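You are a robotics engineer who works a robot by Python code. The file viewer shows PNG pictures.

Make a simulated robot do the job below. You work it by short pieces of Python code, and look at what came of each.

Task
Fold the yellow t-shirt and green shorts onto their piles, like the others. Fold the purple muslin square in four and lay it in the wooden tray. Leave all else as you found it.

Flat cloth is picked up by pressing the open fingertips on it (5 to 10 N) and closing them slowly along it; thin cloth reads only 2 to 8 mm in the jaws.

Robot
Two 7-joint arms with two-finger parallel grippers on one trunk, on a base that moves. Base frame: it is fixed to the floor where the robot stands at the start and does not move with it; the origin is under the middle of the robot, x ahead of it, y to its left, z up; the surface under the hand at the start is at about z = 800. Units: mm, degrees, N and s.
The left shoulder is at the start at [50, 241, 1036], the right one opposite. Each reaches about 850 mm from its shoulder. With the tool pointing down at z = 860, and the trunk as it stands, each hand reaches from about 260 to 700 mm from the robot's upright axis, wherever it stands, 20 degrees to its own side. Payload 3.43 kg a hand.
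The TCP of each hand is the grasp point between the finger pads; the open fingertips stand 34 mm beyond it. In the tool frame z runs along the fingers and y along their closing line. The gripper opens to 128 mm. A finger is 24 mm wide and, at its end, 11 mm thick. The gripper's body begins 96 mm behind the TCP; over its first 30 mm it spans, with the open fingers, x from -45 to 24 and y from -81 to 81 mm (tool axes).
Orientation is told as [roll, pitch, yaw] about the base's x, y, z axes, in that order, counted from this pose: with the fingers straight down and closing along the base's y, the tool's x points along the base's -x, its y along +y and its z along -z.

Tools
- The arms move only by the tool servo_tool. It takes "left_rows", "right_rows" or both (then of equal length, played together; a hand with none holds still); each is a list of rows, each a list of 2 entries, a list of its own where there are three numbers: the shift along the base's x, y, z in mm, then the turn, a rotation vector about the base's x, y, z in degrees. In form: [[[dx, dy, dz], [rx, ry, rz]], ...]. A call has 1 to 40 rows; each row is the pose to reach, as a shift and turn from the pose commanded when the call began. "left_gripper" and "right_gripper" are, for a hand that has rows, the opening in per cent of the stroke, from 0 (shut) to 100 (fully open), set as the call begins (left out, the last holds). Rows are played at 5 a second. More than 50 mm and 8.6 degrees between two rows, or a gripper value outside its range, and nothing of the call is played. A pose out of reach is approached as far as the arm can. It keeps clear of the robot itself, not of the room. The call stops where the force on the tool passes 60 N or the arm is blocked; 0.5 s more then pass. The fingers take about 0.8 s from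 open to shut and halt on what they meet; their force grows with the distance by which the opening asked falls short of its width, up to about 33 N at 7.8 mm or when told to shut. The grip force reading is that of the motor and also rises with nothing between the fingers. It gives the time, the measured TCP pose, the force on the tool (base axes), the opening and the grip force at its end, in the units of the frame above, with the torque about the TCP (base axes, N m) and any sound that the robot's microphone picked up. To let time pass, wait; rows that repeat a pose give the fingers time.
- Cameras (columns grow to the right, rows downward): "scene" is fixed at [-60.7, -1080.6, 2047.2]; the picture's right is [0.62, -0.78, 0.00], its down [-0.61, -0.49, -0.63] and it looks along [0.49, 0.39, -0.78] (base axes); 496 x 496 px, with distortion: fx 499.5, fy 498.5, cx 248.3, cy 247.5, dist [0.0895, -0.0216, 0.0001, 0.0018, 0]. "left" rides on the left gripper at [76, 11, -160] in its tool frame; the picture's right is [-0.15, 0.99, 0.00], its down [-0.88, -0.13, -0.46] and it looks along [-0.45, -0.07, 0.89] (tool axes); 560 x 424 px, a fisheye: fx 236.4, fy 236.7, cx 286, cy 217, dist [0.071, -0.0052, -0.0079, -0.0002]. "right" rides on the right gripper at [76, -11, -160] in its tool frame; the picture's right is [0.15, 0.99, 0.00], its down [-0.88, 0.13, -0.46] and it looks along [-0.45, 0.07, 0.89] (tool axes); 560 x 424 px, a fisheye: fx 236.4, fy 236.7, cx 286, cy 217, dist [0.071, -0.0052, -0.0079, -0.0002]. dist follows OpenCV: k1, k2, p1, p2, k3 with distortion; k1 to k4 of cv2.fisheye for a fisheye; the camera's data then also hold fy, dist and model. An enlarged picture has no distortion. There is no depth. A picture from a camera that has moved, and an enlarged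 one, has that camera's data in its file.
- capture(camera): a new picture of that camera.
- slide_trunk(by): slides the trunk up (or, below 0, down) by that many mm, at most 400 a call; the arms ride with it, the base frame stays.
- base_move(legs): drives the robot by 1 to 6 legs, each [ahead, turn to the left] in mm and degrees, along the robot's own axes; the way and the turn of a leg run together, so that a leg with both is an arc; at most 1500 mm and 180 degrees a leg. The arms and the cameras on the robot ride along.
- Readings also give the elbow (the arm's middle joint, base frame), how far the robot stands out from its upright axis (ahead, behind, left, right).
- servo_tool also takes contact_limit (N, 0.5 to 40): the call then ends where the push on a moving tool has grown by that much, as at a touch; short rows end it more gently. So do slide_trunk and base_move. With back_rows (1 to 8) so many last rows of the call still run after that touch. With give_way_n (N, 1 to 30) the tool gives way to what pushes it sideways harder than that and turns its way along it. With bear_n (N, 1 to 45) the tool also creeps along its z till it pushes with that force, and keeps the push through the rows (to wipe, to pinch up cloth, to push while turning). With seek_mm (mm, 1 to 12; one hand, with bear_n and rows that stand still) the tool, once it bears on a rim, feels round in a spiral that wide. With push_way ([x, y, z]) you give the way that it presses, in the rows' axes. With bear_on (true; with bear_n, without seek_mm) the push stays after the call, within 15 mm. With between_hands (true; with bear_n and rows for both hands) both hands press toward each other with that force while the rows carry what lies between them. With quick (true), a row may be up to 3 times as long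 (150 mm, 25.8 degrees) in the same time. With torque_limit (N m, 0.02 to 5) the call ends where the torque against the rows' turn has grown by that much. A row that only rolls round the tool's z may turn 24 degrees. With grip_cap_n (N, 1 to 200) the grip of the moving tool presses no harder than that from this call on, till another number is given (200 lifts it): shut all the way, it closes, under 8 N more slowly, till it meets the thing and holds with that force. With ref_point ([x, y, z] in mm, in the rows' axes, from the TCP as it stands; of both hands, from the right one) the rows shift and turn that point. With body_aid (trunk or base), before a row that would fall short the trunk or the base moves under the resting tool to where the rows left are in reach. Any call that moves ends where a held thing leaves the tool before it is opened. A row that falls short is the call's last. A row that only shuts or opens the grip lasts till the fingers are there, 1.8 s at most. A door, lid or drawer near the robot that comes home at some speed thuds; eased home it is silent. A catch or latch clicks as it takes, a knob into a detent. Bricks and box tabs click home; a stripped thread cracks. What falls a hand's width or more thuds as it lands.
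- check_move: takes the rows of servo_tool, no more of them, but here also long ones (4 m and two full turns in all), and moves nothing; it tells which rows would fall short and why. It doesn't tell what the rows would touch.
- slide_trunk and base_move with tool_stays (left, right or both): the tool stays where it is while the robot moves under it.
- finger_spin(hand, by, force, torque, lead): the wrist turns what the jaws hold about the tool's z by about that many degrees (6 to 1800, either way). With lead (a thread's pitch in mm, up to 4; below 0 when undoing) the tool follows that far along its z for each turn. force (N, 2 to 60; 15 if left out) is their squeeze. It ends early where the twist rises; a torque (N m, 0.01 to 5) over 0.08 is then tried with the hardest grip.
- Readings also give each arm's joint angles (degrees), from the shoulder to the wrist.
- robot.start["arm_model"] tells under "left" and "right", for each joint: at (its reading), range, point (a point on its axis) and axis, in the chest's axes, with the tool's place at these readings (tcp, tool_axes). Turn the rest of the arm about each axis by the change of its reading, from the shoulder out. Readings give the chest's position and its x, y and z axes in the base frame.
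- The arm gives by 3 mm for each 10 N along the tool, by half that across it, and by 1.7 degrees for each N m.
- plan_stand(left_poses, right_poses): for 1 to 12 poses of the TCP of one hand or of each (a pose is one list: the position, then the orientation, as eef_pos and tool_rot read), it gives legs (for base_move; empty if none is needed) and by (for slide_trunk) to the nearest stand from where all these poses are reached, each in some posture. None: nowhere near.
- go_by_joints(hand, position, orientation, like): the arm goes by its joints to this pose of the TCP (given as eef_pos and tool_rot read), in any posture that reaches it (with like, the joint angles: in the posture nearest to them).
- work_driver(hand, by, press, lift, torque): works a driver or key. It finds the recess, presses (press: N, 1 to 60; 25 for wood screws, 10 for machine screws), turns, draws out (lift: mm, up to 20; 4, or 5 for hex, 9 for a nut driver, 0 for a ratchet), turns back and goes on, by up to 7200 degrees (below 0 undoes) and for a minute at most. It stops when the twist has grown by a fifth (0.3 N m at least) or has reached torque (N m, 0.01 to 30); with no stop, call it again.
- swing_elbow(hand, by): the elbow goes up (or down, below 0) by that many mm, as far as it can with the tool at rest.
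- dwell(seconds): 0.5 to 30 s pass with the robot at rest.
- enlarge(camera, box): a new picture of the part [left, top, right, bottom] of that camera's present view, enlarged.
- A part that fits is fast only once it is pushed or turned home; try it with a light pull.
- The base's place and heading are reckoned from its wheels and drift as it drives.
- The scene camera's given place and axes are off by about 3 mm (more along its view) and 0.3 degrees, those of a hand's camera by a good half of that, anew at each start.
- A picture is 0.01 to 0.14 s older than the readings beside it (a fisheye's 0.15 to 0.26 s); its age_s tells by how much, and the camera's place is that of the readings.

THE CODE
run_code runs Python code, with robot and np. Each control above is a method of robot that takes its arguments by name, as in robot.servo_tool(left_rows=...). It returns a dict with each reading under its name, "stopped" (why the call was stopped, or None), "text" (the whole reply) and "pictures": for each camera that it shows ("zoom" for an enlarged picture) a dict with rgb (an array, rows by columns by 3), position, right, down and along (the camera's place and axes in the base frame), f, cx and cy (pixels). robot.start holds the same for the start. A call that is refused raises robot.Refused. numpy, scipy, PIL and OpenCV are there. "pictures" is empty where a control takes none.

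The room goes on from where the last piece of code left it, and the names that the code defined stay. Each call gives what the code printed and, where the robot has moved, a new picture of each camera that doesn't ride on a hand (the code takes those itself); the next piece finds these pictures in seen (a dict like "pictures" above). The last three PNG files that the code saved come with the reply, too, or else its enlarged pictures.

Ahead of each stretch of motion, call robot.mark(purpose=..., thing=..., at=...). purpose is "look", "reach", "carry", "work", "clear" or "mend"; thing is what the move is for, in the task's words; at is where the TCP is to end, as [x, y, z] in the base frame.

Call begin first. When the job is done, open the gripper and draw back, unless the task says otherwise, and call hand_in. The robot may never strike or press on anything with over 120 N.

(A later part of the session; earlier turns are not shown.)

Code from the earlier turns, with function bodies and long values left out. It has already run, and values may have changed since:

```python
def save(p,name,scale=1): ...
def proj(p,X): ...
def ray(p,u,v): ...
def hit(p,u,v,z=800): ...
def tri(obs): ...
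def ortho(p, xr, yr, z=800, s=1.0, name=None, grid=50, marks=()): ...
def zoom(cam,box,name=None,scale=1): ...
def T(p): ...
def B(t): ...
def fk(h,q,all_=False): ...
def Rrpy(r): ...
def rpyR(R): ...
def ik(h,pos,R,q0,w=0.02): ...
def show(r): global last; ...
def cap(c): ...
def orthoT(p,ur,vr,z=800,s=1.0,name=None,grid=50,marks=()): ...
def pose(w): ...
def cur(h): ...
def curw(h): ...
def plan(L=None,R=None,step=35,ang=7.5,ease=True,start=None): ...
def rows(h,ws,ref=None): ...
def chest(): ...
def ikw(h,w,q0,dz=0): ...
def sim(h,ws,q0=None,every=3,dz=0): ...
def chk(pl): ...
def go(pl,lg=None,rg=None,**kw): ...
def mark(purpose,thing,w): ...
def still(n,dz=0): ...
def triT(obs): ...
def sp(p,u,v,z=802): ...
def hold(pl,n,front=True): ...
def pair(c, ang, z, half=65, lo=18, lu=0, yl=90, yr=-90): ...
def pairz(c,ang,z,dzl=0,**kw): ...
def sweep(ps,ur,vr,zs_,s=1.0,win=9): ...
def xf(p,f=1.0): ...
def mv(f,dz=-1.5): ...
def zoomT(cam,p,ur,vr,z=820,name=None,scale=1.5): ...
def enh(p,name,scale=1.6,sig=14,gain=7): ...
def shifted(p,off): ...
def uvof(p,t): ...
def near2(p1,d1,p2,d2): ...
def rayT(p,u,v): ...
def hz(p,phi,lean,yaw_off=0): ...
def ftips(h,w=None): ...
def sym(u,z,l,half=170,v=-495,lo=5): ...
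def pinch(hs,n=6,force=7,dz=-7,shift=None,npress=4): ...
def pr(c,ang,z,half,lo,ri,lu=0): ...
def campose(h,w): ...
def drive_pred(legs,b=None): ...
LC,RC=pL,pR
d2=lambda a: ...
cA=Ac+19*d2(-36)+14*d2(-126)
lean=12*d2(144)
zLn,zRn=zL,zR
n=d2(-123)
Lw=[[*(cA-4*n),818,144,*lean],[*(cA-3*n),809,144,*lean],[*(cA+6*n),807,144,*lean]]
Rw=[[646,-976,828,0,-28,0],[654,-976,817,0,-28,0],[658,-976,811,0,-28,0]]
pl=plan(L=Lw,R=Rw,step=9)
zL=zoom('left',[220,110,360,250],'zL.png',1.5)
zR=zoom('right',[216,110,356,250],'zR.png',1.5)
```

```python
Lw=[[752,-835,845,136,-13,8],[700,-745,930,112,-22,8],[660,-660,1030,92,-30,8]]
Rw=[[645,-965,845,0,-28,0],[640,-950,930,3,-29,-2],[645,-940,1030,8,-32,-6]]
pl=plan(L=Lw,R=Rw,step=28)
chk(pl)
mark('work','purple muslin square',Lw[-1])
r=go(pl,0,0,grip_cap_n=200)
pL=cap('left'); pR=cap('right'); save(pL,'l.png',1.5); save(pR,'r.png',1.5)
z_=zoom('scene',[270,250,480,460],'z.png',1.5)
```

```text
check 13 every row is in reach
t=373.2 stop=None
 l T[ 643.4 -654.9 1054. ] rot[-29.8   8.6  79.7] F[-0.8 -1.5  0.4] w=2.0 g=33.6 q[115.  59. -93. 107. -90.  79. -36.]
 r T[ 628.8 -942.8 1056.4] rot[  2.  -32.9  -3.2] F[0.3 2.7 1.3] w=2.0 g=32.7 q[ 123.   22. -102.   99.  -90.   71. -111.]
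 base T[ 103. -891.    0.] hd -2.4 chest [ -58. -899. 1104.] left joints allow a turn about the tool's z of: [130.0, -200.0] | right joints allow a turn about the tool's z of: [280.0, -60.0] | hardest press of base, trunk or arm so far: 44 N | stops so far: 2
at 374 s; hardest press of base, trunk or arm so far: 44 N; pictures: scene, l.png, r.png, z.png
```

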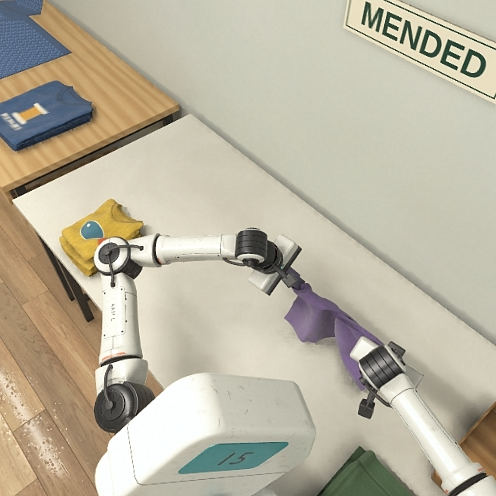

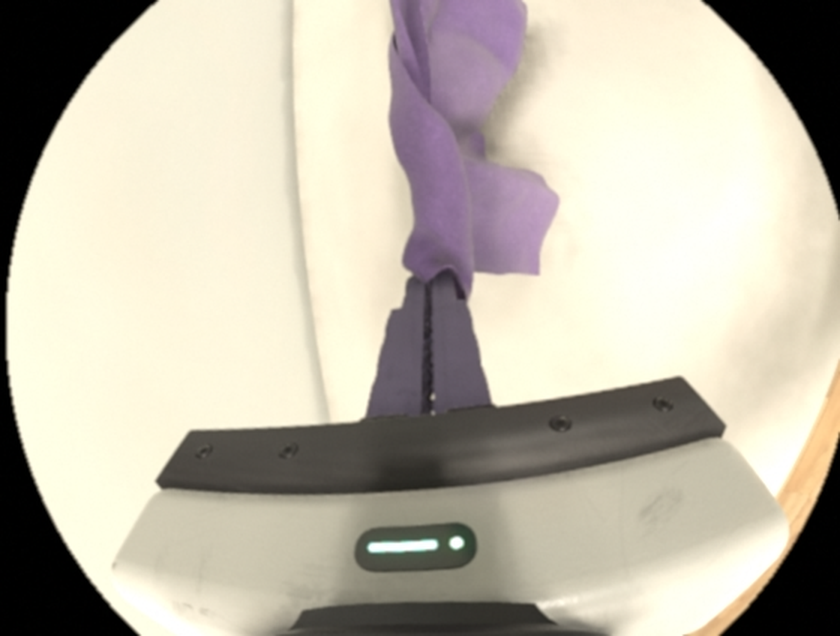

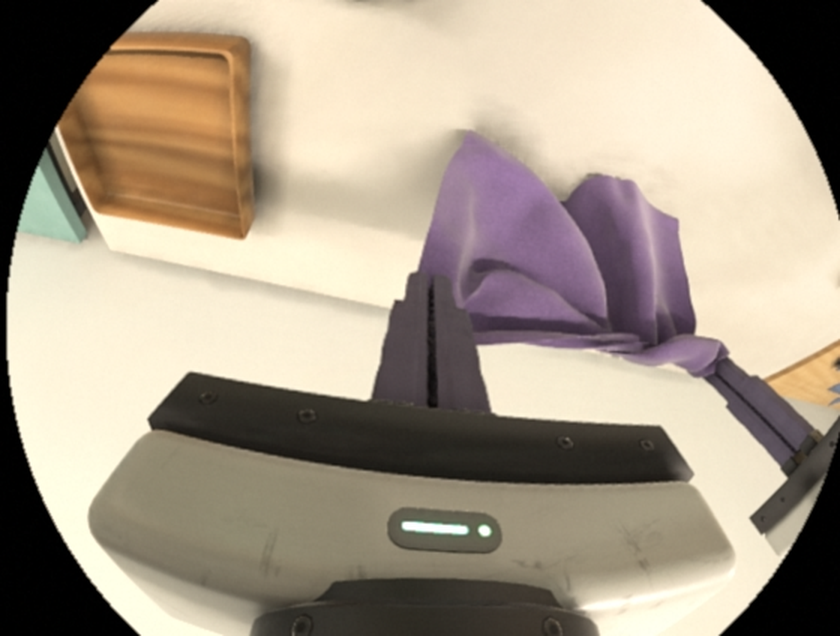

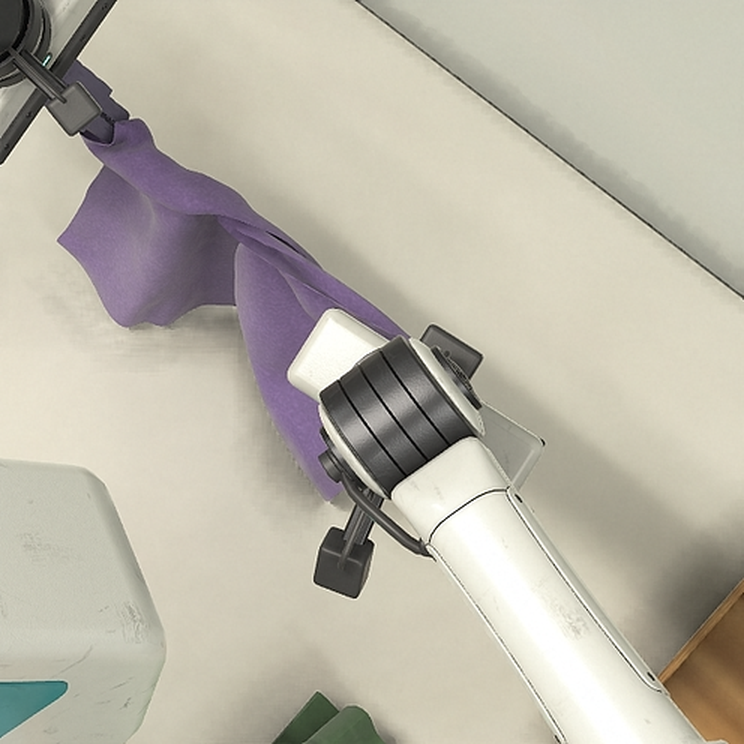

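```python
zR=zoom('right',[265,70,505,270],'zR.png',1.75)
zL=zoom('left',[200,0,410,210],'zL.png',1.6)
zS=zoom('scene',[278,272,388,382],'zS.png',1.9)
```

```text
at 376 s; hardest press of base, trunk or arm so far: 44 N; pictures: zR.png, zL.png, zS.png
```

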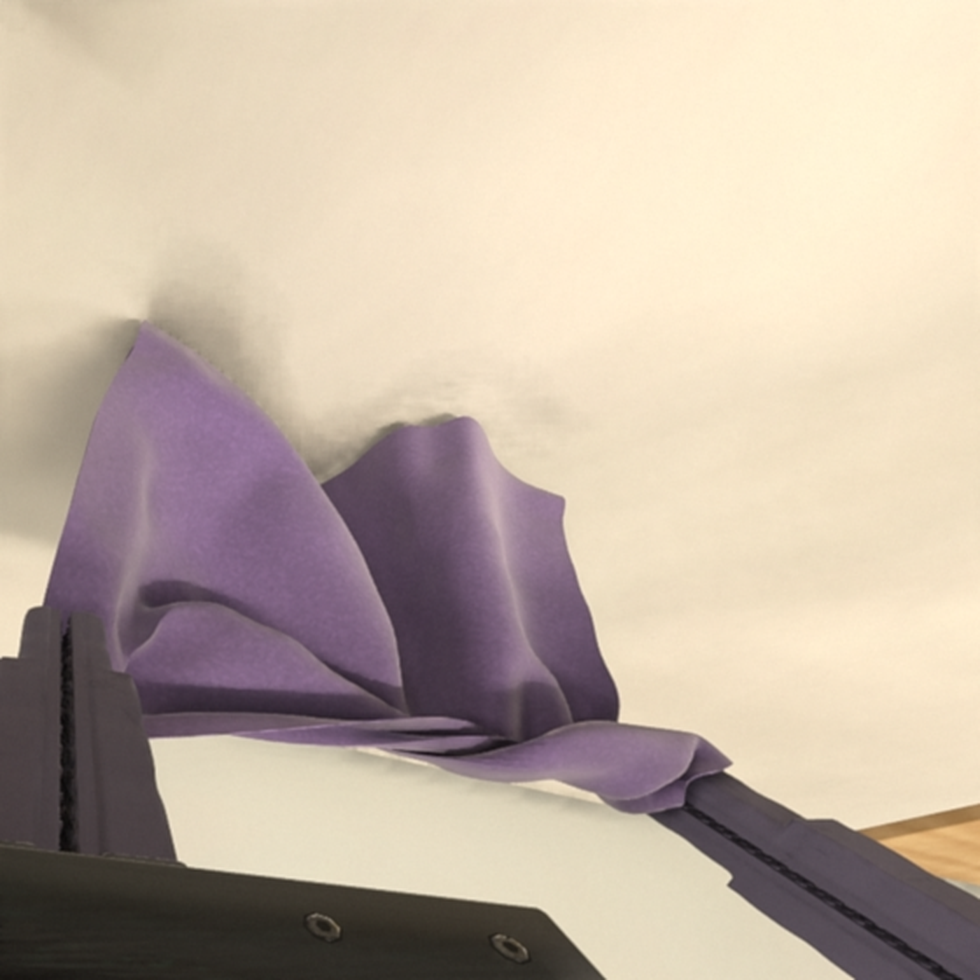

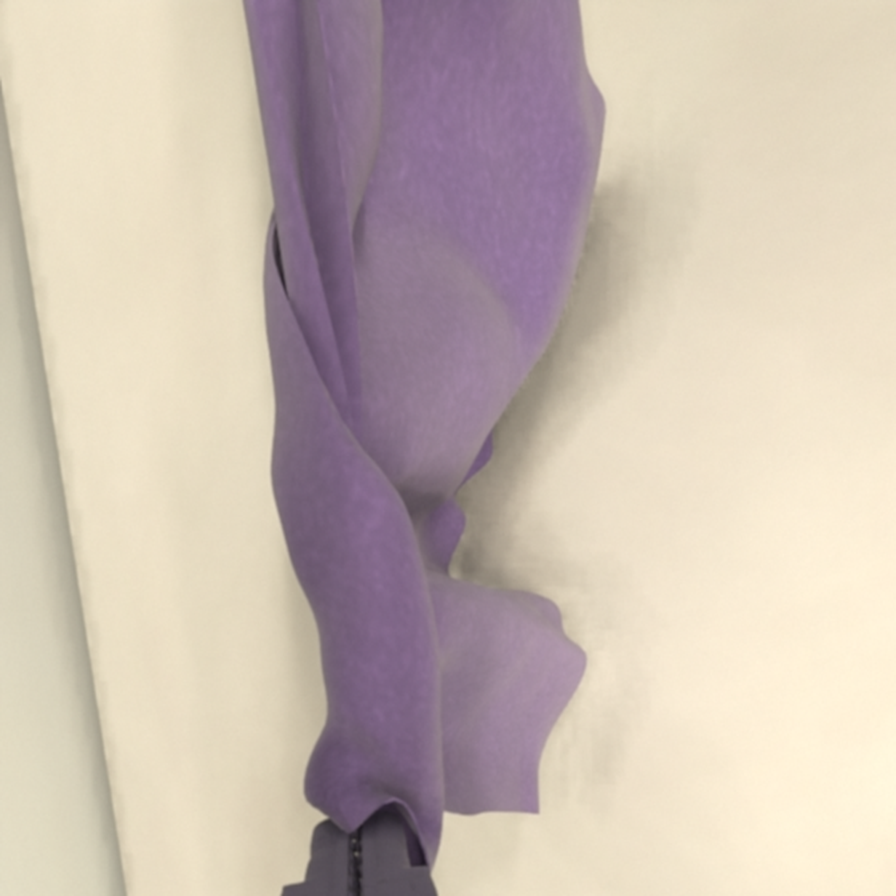

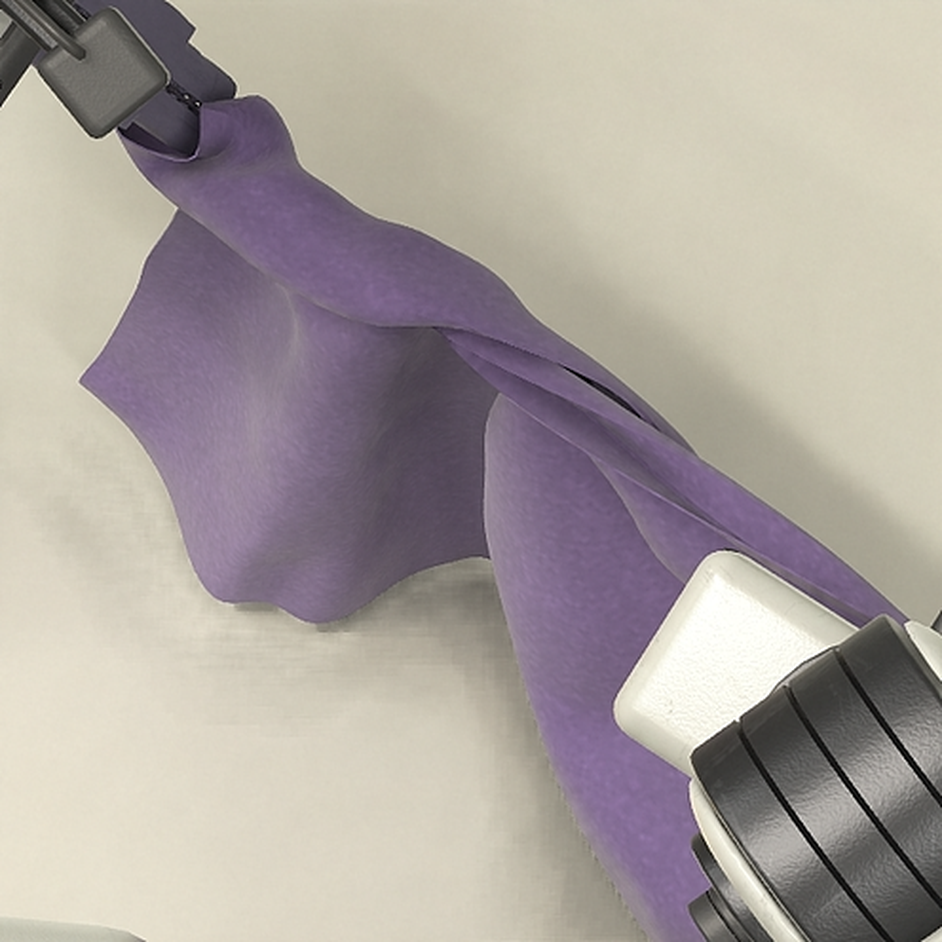

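```python
Lw=[[650,-655,1110,180,-32,12],[640,-640,1200,278,-35,18]]
Rw=[[642,-920,1110,8,-33,-8],[635,-915,1200,10,-35,-12]]
pl=plan(L=Lw,R=Rw,step=28,ang=8)
sim('left',pl['left'],every=5); sim('right',pl['right'],every=30)
chk(pl)
```

```text
l 0 [ 660 -659 1029   97  -30    8] q [115  59 -93 107 -90  79 -32] e0.0 elb [ 333 -407 1179] wr [ 525 -624 1260]
l 5 [ 655 -658 1067  135  -31   10] q [119  59 -90 105 -86  82   5] e0.0 elb [ 328 -406 1189] wr [ 517 -615 1295]
l 10 [ 651 -655 1104  174  -32   12] q [122  59 -89 102 -83  84  42] e0.0 elb [ 323 -407 1199] wr [ 509 -604 1328]
l 15 [ 646 -652 1141  213  -33   14] q [126  59 -88  98 -79  86  78] e0.0 elb [ 317 -407 1209] wr [ 501 -590 1360]
l 20 [ 643 -645 1176  251  -34   16] q [130  59 -88  94 -76  87 114] e0.0 elb [ 311 -407 1218] wr [ 493 -574 1389]
l 24 [ 640 -640 1200  278  -35   18] q [132  58 -88  91 -74  88 139] e0.0 elb [ 306 -408 1225] wr [ 488 -562 1409]
r 0 [ 647 -938 1032    8  -32   -6] q [ 123   22 -102   99  -89   72 -111] e0.0 elb [  388 -1244  1263] wr [ 502 -966 1258]
r 24 [ 635 -915 1200   10  -35  -12] q [ 134   18  -90   81  -77   82 -125] e0.0 elb [  358 -1222  1312] wr [ 481 -968 1416]
check 25 left hand would fall short: row 24, 25 (row 24: joint 7 at its end (1 is at the shoulder); short by 1.0 mm and 47.0 degrees; another posture of the arm reaches the last pose; with body_aid the robot looks for a place from which the rows are in reach)
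at 376 s; hardest press of base, trunk or arm so far: 44 N; pictures: scene
```

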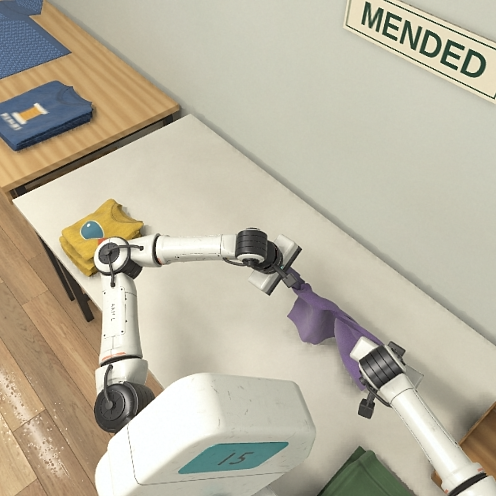

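```python
Lw=[[650,-655,1110,175,-32,12],[640,-640,1200,264,-35,18]]
pl=plan(L=Lw,R=Rw,step=28,ang=8)
chk(pl)
mark('work','purple muslin square',Lw[-1])
r=go(pl)
pL=cap('left'); pR=cap('right'); save(pL,'l.png',1.5); save(pR,'r.png',1.5)
z_=zoom('scene',[270,220,480,430],'z.png',1.8)
```

```text
check 23 every row is in reach
t=381.2 stop=None
 l T[ 619.6 -635.7 1227.4] rot[  37.6  -13.6 -112.2] F[ -2.4 -11.5  -0.8] w=2.0 g=32.8 q[130.  58. -86.  92. -74.  88. 125.]
 r T[ 614.2 -916.5 1226.6] rot[  6.5 -36.2  -1.6] F[ 3.1 11.9 -0.7] w=2.0 g=33.0 q[ 133.   17.  -90.   80.  -77.   82. -126.]
 base T[ 103. -891.    0.] hd -2.4 chest [ -58. -898. 1104.] left joints allow a turn about the tool's z of: [290.0, -50.0] | right joints allow a turn about the tool's z of: [320.0, -40.0] | hardest press of base, trunk or arm so far: 44 N | stops so far: 2
at 381 s; hardest press of base, trunk or arm so far: 44 N; pictures: scene, l.png, r.png, z.png
```

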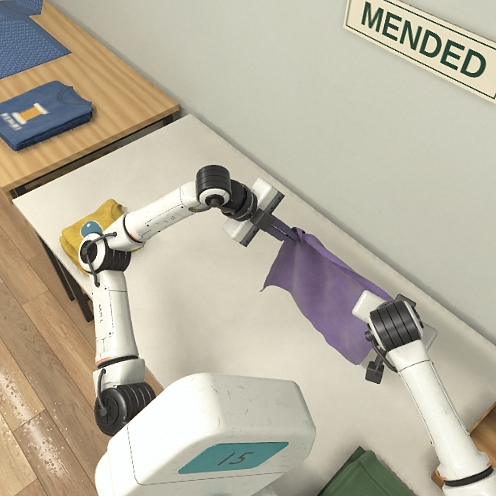

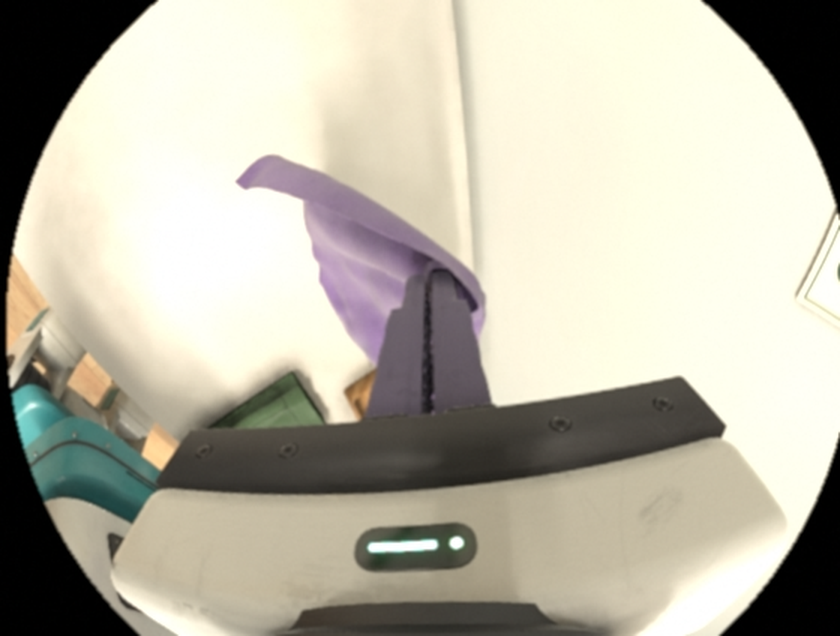

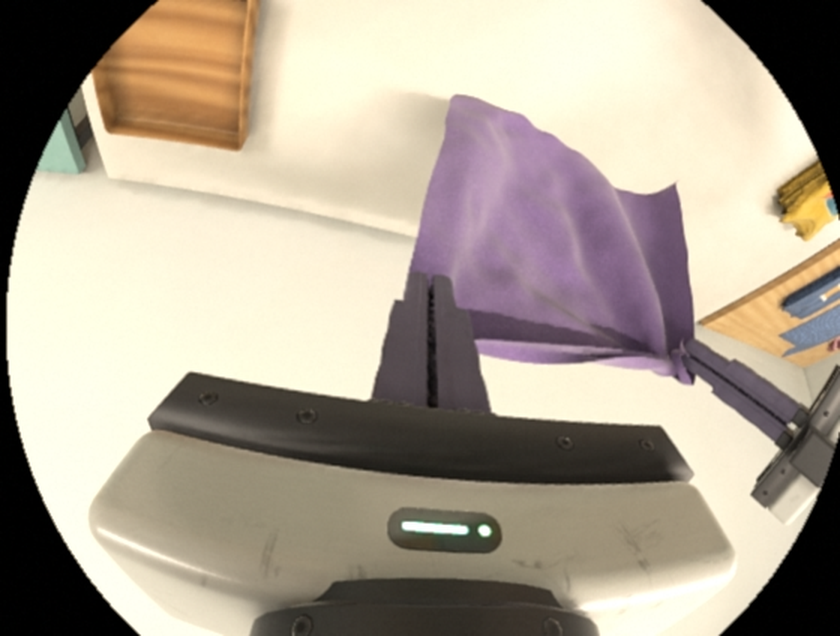

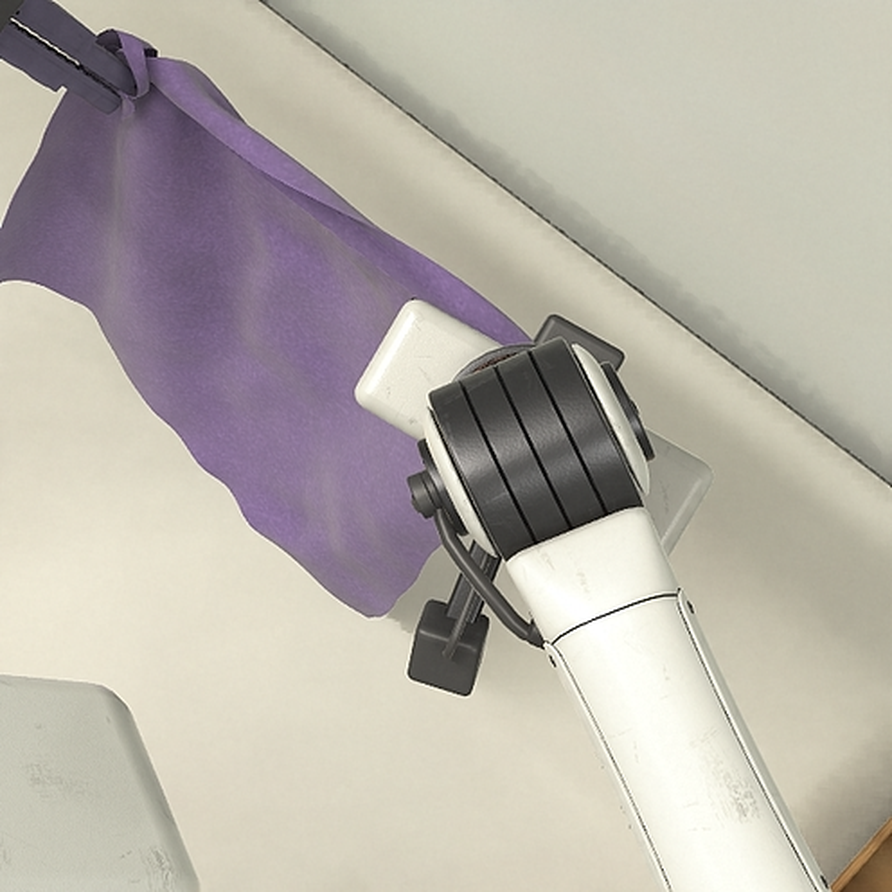

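```python
print(curw('left').round(),curw('right').round())
zR=zoom('right',[420,200,510,290],'zR.png',1.5)
zS=zoom('scene',[272,212,332,272],'zS.png',1.7)
zL=zoom('left',[220,120,350,250],'zL.png',1.5)
ps=cap('scene')
print('D',triT([(pL,237/1.5,182/1.5),(pR,676/1.5,183/1.5)]))
print('D with scene',triT([(pL,237/1.5,182/1.5),(pR,676/1.5,183/1.5),(shifted(ps,np.array([-40,-40,0.])),260,291)]))
```

```text
[ 639. -646. 1201.  263.  -35.   19.] [ 633. -910. 1199.   11.  -35.  -12.]
D (array([ 594., -595.,  990.]), array([4., 4.]))
D with scene (array([ 591., -596.,  986.]), array([0.2, 8.6, 8.5]))
at 381 s; hardest press of base, trunk or arm so far: 44 N; pictures: zR.png, zS.png, zL.png
```

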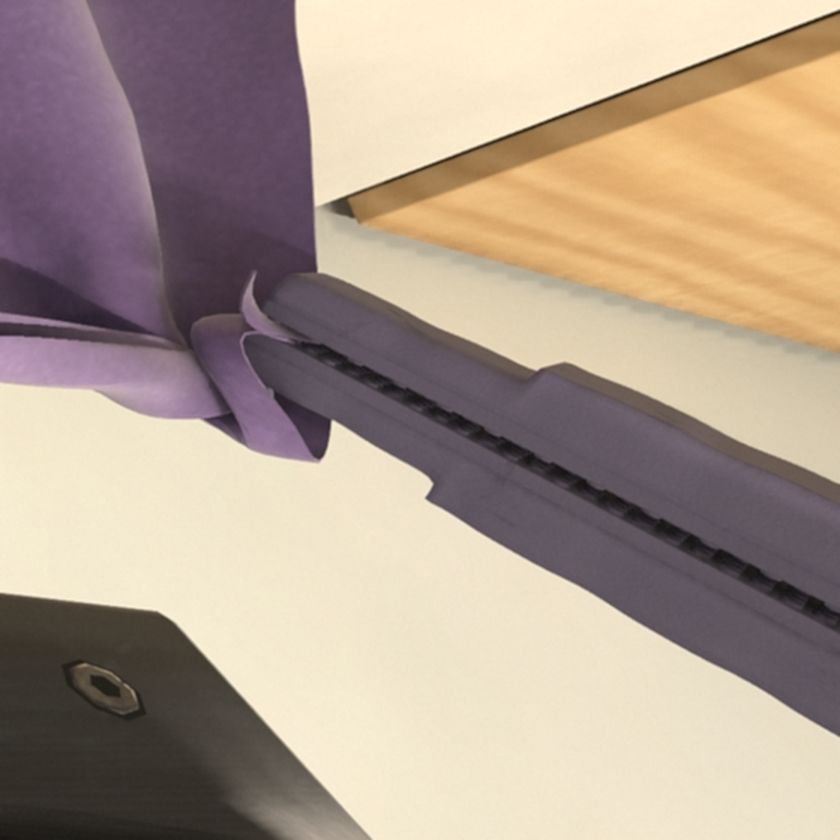

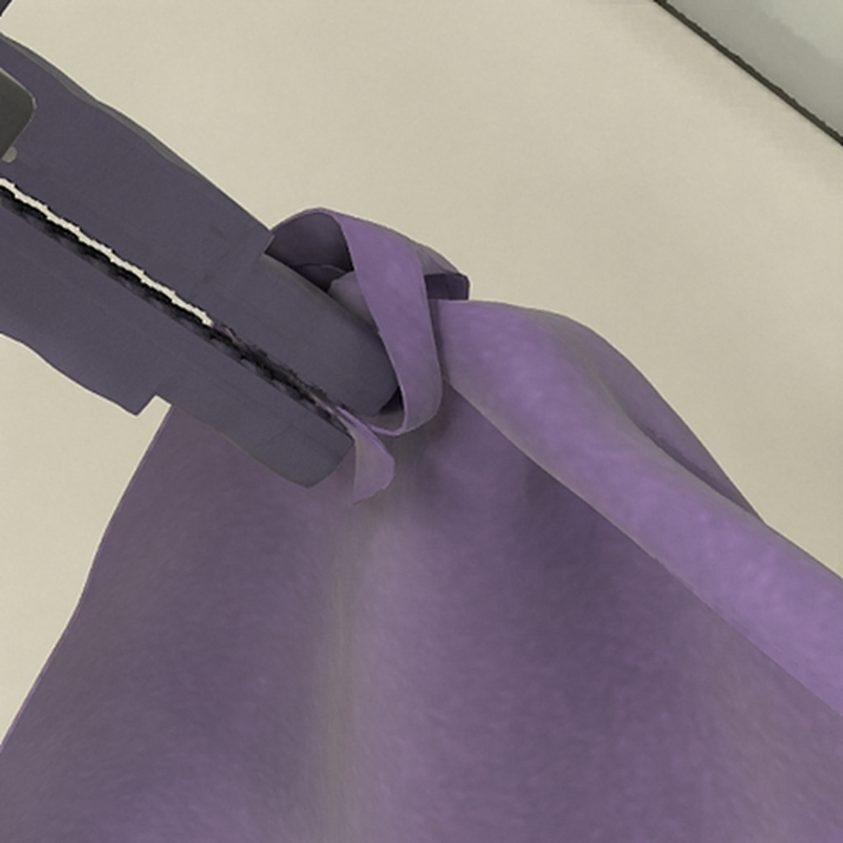

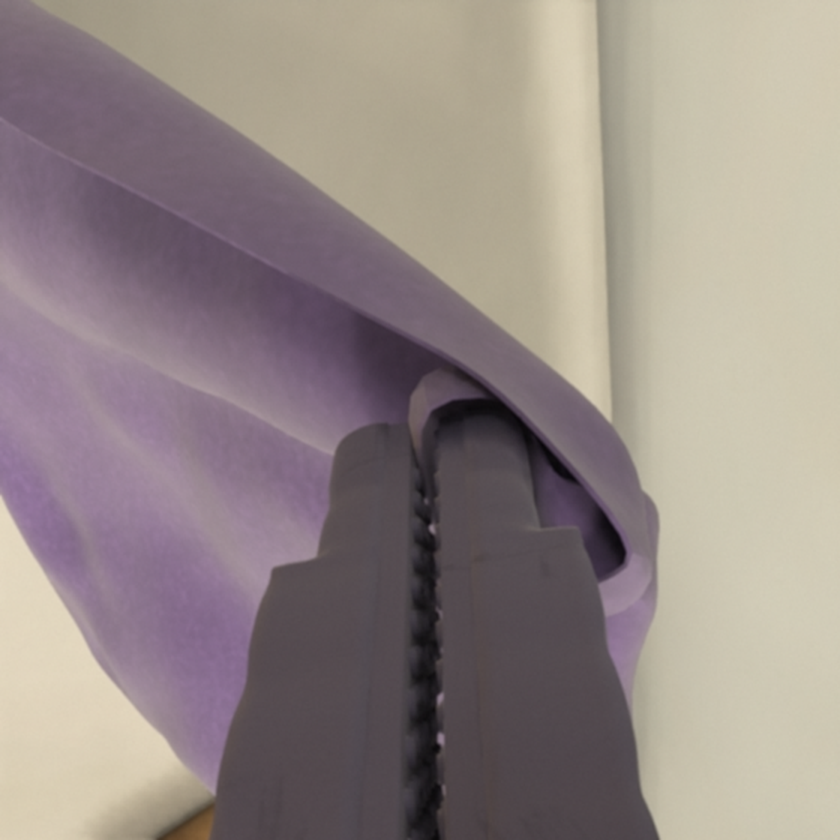

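```python
OFF=np.array([-39.,-42.,0])
zS=zoom('scene',[250,215,400,375],'zS.png',1.8)
zR=zoom('right',[270,50,480,260],'zR.png',1.6)
```

```text
at 381 s; hardest press of base, trunk or arm so far: 44 N; pictures: zS.png, zR.png
```

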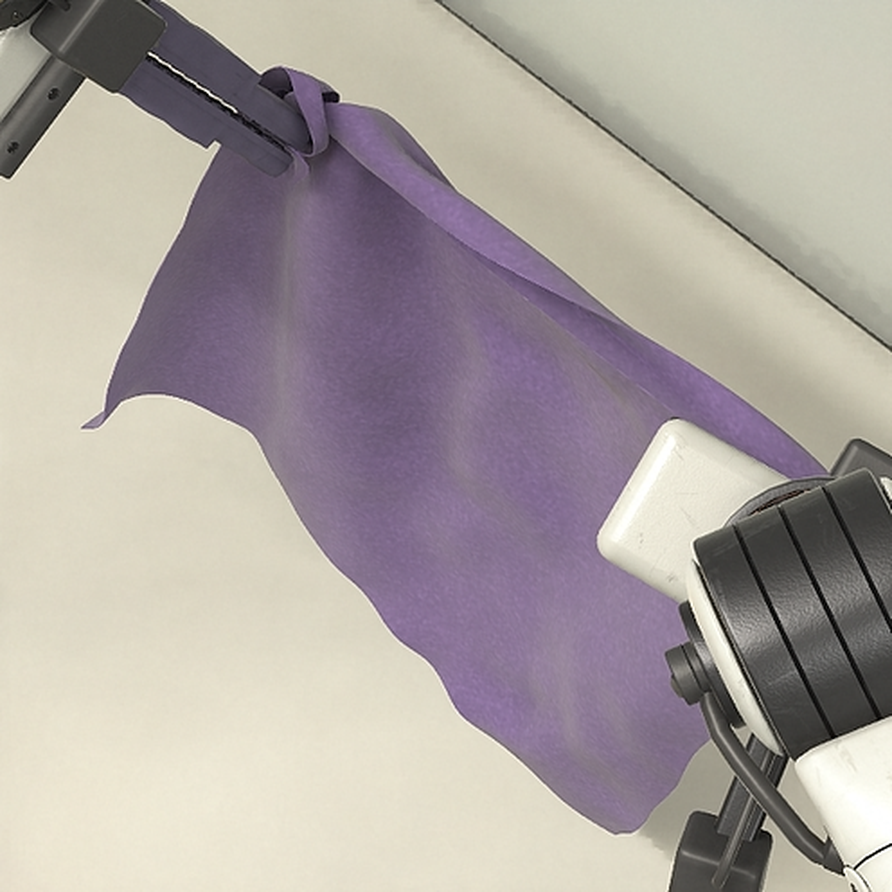

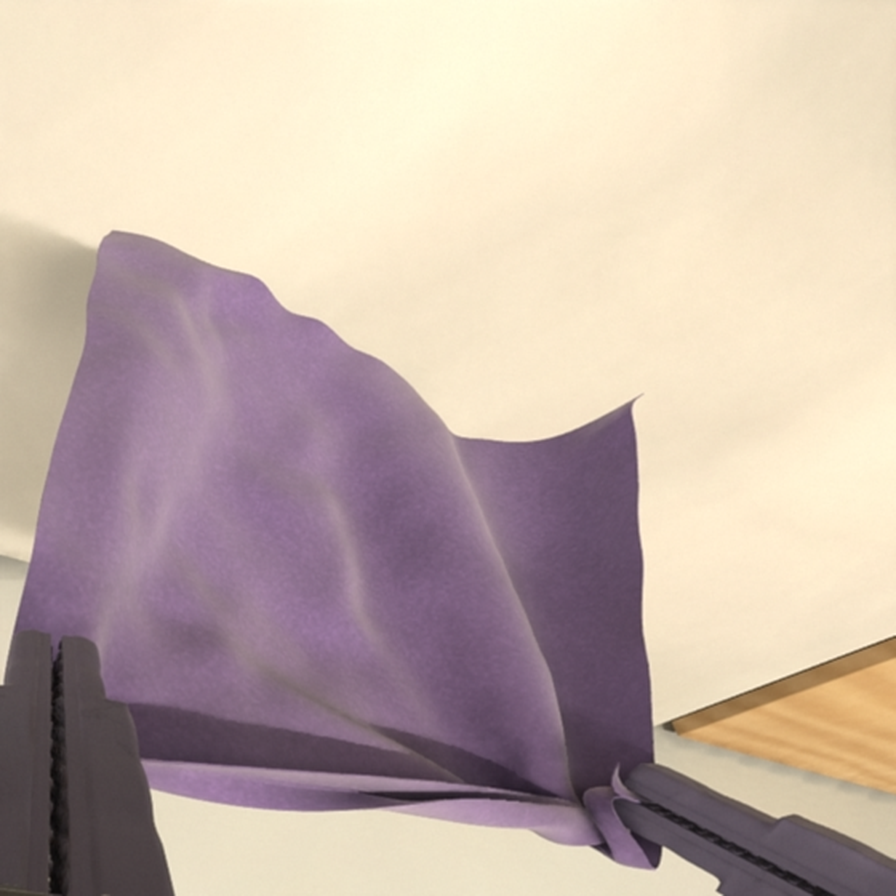

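```python
zSs=shifted(zS,OFF)
print('D',triT([(zSs,82/1.8,428/1.8),(zR,643/1.6,395/1.6),(pL,237/1.5,182/1.5)]))
print('C',triT([(zSs,625/1.8,833/1.8),(zR,110/1.6,232/1.6)]))
print('bend',triT([(zSs,255/1.8,435/1.8),(zR,453/1.6,435/1.6)]))
print('w',triT([(zSs,462/1.8,715/1.8),(zR,258/1.6,279/1.6)]))
print('Ltip scene check',triT([(zSs,300/1.8,165/1.8),(zR,617/1.6,790/1.6)]))
```

```text
D (array([ 588., -596.,  987.]), array([8.4, 6.5, 2.4]))
C (array([ 572., -913., 1079.]), array([1.7, 1.7]))
bend (array([ 653., -645.,  966.]), array([5.4, 5.4]))
w (array([ 622., -804.,  955.]), array([2.9, 2.9]))
Ltip scene check (array([ 626., -674., 1210.]), array([3.6, 3.6]))
at 381 s; hardest press of base, trunk or arm so far: 44 N; pictures: none, as the robot has not moved
```

```python
def cutu(p,x,y,us):
    o,d=rayT(p,x,y); return [(o+d*(u-o[0])/d[0]).round() for u in us]
print('C R',cutu(zR,110/1.6,232/1.6,(610,630,650,670)))
print('C S',cutu(zSs,625/1.8,833/1.8,(610,630,650,670)))
print('w R',cutu(zR,258/1.6,279/1.6,(610,630,650,670)))
print('w S',cutu(zSs,462/1.8,715/1.8,(610,630,650,670)))
print(rayT(zR,110/1.6,232/1.6), rayT(zSs,625/1.8,833/1.8))
for s in ftips('left'): print(s.round(), np.array(proj(zSs,B(s)))*1.8, np.array(proj(zR,B(s)))*1.6)
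```

```text
C R [array([ 610., -892.,  999.]), array([ 630., -881.,  956.]), array([ 650., -871.,  913.]), array([ 670., -860.,  870.])]
C S [array([ 610., -897.,  997.]), array([ 630., -888.,  956.]), array([ 650., -880.,  916.]), array([ 670., -871.,  875.])]
w R [array([ 610., -819.,  990.]), array([ 630., -798.,  945.]), array([ 650., -777.,  901.]), array([ 670., -757.,  856.])]
w S [array([ 610., -810.,  974.]), array([ 630., -798.,  933.]), array([ 650., -786.,  891.]), array([ 670., -775.,  849.])]
(array([ 466.76436466, -968.34636256, 1308.5       ]), array([ 0.41006124,  0.21821997, -0.88556752])) (array([   94.49185185, -1116.03946645,  2047.2       ]), array([ 0.43316717,  0.18416693, -0.88229743]))
[ 644. -646. 1205.] [289.58162939 104.09387197] [624.22198026 797.01301656]
[ 633. -646. 1197.] [268.69127551 129.50835554] [643.75180277 771.49627619]
at 381 s; hardest press of base, trunk or arm so far: 44 N; pictures: none, as the robot has not moved
```

```python
Lw=[[730,-668,1150,263,-41,17],[820,-683,1070,263,-45,16],[815,-683,1030,263,-44,16],[660,-683,925,263,-36,15],[505,-683,838,263,-24,13]]
Rw=[[728,-925,1178,14,-40,-13],[820,-936,1120,18,-44,-15],[812,-936,1082,20,-43,-16],[635,-936,945,28,-32,-17],[458,-936,818,34,-20,-15]]
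pl=plan(L=Lw,R=Rw,step=24,ang=7)
sim('left',pl['left'],every=6); sim('right',pl['right'],every=6)
chk(pl)
print([round(float(np.linalg.norm(a[:3]-b[:3]))) for a,b in zip(pl['left'],pl['right'])])
```

```text
l 0 [ 650 -649 1196  263  -36   19] q [129  58 -86  91 -75  86 125] e0.0 elb [ 314 -410 1222] wr [ 496 -568 1402]
l 6 [ 770 -675 1125  263  -43   16] q [117  50 -92  85 -88  67 124] e0.0 elb [ 364 -440 1203] wr [ 589 -605 1313]
l 12 [ 807 -683 1012  263  -43   16] q [106  49 -97  86 -97  53 127] e0.0 elb [ 381 -442 1163] wr [ 624 -616 1200]
l 18 [ 704 -683  948  263  -38   15] q [ 105   62 -100  111 -105   55  140] e0.0 elb [ 333 -398 1144] wr [ 539 -617 1151]
l 24 [ 600 -683  889  263  -32   14] q [ 103   72 -103  129 -110   59  149] e0.0 elb [ 288 -372 1126] wr [ 459 -619 1110]
l 30 [ 505 -683  838  263  -24   13] q [ 100   78 -107  142 -113   63  155] e0.2 elb [ 257 -360 1113] wr [ 396 -624 1078]
r 0 [ 645 -912 1198   11  -35  -12] q [ 132   17  -90   79  -78   81 -127] e0.0 elb [  363 -1218  1309] wr [ 491 -966 1413]
r 6 [ 769 -930 1163   15  -42  -14] q [ 123   14  -95   65  -87   69 -142] e0.0 elb [  399 -1202  1268] wr [ 591 -988 1357]
r 12 [ 801 -936 1062   21  -42  -16] q [ 113   17  -99   71  -93   56 -144] e0.0 elb [  419 -1223  1219] wr [  623 -1005  1252]
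r 18 [ 685 -936  977   26  -35  -17] q [ 113   28 -104  101 -100   57 -129] e0.0 elb [  399 -1278  1211] wr [  532 -1010  1187]
r 24 [ 566 -936  894   31  -27  -17] q [ 111   32 -108  123 -108   58 -115] e0.0 elb [  393 -1298  1194] wr [  443 -1010  1123]
r 30 [ 458 -936  818   34  -20  -15] q [ 104   29 -113  136 -119   62 -101] e0.0 elb [  410 -1284  1164] wr [  367 -1004  1063]
check 31 every row is in reach
[263, 261, 260, 259, 259, 258, 258, 258, 257, 258, 258, 258, 258, 257, 257, 256, 256, 256, 255, 255, 255, 255, 255, 255, 255, 256, 256, 256, 257, 258, 258]
at 381 s; hardest press of base, trunk or arm so far: 44 N; pictures: scene
```

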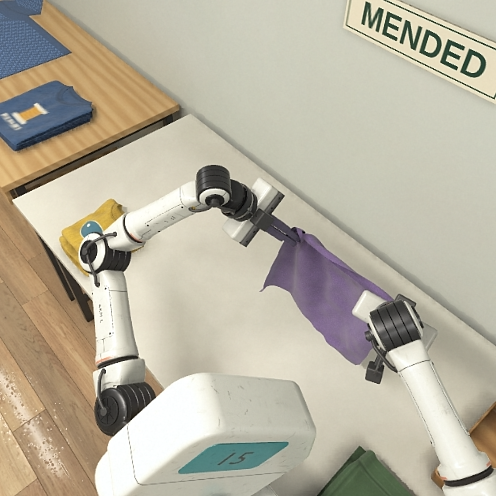

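```python
Lw[-2]=[668,-683,925,263,-33,15]; Lw[-1]=[520,-683,838,263,-18,12]
Rw[-2]=[642,-936,945,28,-32,-17]; Rw[-1]=[472,-936,818,34,-20,-15]
pl=plan(L=Lw,R=Rw,step=24,ang=7)
chk(pl)
mark('work','purple muslin square',Lw[-1])
r=go(pl)
pL=cap('left'); pR=cap('right'); ps=cap('scene'); save(pL,'l.png',1.5); save(pR,'r.png',1.5)
zS=zoom('scene',[235,275,425,465],'zS.png',1.8)
```

```text
check 30 every row is in reach
t=387.8 stop=None
 l T[ 511.  -671.9  869. ] rot[  19.6   -9.5 -108.1] F[-1.4 -5.1  0.9] w=2.0 g=32.6 q[ 101.   73. -106.  134. -104.   65.  150.]
 r T[ 462.4 -948.3  849.8] rot[  1.  -25.6  22.8] F[1.9 5.8 0. ] w=2.0 g=32.7 q[ 104.   30. -114.  134. -119.   61. -102.]
 base T[ 103. -891.    0.] hd -2.4 chest [ -58. -899. 1107.] left joints allow a turn about the tool's z of: [320.0, -20.0] | right joints allow a turn about the tool's z of: [320.0, -110.0] | hardest press of base, trunk or arm so far: 44 N | stops so far: 2
at 388 s; hardest press of base, trunk or arm so far: 44 N; pictures: scene, l.png, r.png, zS.png
```

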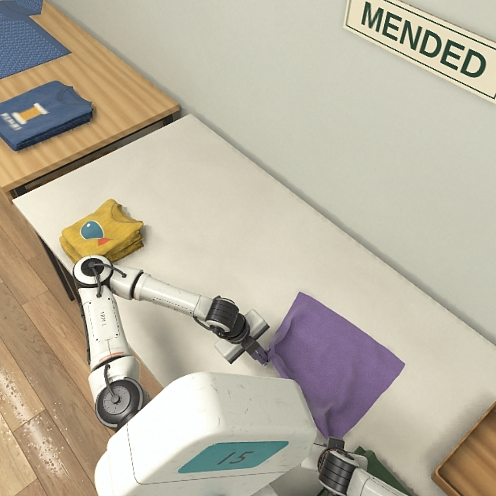

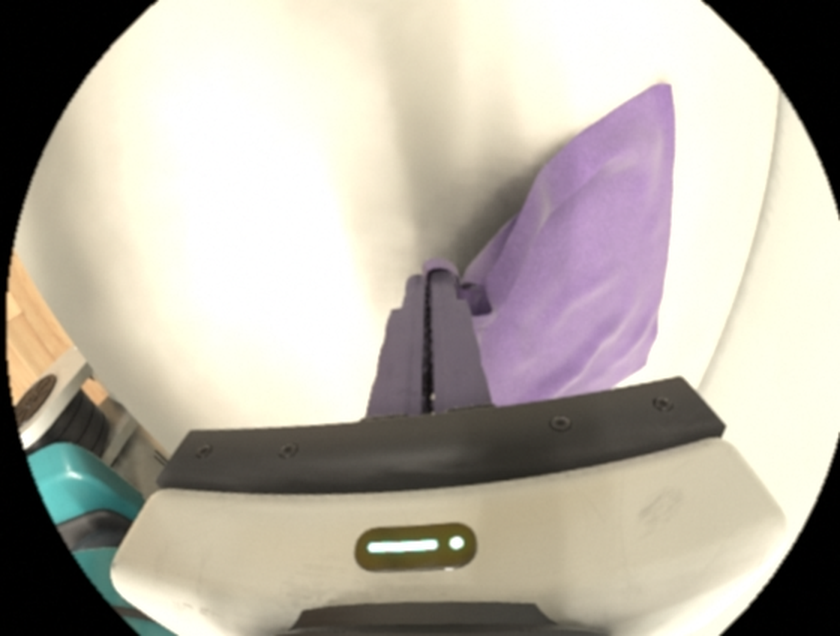

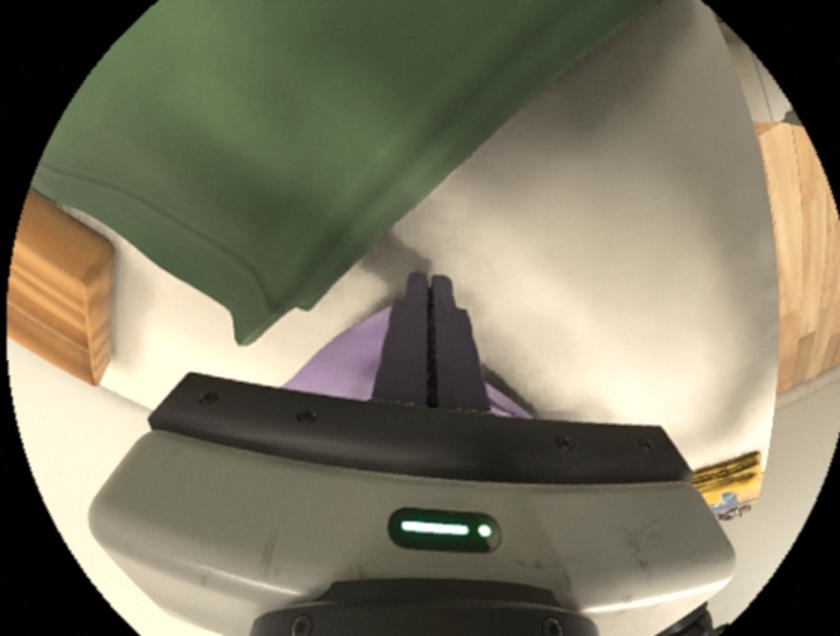

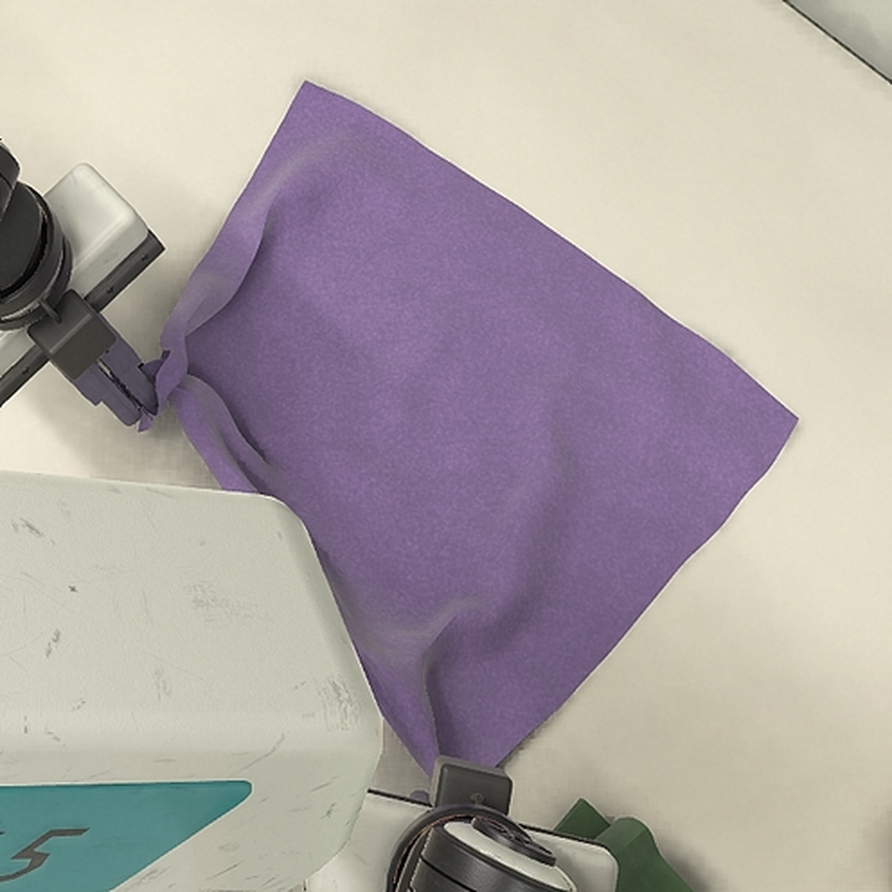

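```python
zSs=shifted(zS,OFF)
D_=T(hit(zSs,305/1.8,81/1.8,801)); C_=T(hit(zSs,798/1.8,419/1.8,801)); print(D_.round(),C_.round(),np.linalg.norm(D_-C_))
print('D by L',T(hit(pL,668/1.5,84/1.5,801)).round())
orthoT(zSs,(400,900),(-1050,-550),z=801,s=1.8,name='oS.png')
print(curw('left').round(),curw('right').round())
```

```text
[ 755. -589.  801.] [ 804. -936.  801.] 350.8778774990462
D by L [ 775. -591.  801.]
[ 522. -679.  837.  264.  -18.   12.] [ 474. -940.  819.   33.  -21.  -15.]
at 388 s; hardest press of base, trunk or arm so far: 44 N; pictures: oS.png
```

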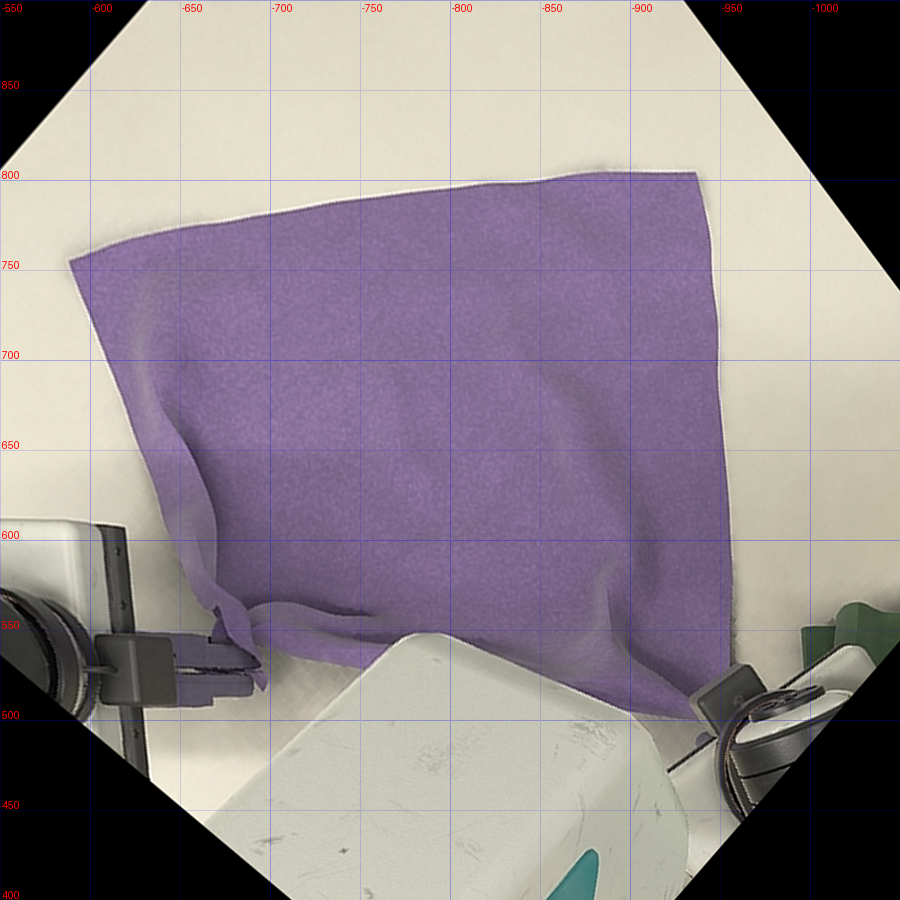

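```python
Lw=[[536,-686,892,263,-26,12]]
Rw=[[486,-934,858,34,-24,-15]]
pl=plan(L=Lw,R=Rw,step=20)
mark('work','purple muslin square',Lw[-1])
r=go(pl)
Lw=[[520,-676,922,260,-26,12],[505,-640,965,225,-20,10],[505,-610,985,170,-14,6]]
pl=hold(plan(L=Lw,step=25,ang=8),2)
chk(pl)
mark('clear','purple muslin square',Lw[-1])
r=go(pl,lg=30)
pL=cap('left'); pR=cap('right'); ps=cap('scene'); save(pL,'l.png',1.5)
zS=zoom('scene',[225,275,415,465],'zS.png',1.8)
```

```text
t=389.1 stop=None
 l T[ 521.2 -677.9  921.3] rot[  27.2   -7.7 -109. ] F[ 0.3 -0.3 -1.3] w=2.0 g=32.6 q[ 105.   74. -101.  138. -105.   69.  153.]
 r T[ 471.4 -944.1  887. ] rot[ -1. -28.  24.] F[-0.8  1.  -1.3] w=2.0 g=33.4 q[ 108.   30. -110.  135. -115.   63. -104.]
 base T[ 103. -891.    0.] hd -2.4 chest [ -58. -898. 1107.] left joints allow a turn about the tool's z of: [320.0, -20.0] | right joints allow a turn about the tool's z of: [310.0, -120.0] | hardest press of base, trunk or arm so far: 44 N | stops so far: 2
check 16 every row is in reach
t=393.2 stop=None
 l T[ 496.4 -606.1 1017.6] rot[  3.6  14.7 160.1] F[ 1.8 -0.3  1.1] w=30.0 g=0.0 q[119.  76. -92. 125. -76.  94.  42.]
 r T[ 471.4 -944.1  887. ] rot[ -0.9 -28.   24. ] F[0.9 0.3 0.6] w=2.0 g=33.0 q[ 110.   30. -110.  135. -114.   62. -104.]
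 base T[ 103. -891.    0.] hd -2.4 chest [ -58. -898. 1104.] left joints allow a turn about the tool's z of: [210.0, -130.0] | hardest press of base, trunk or arm so far: 44 N | stops so far: 2
at 393 s; hardest press of base, trunk or arm so far: 44 N; pictures: scene, l.png, zS.png
```

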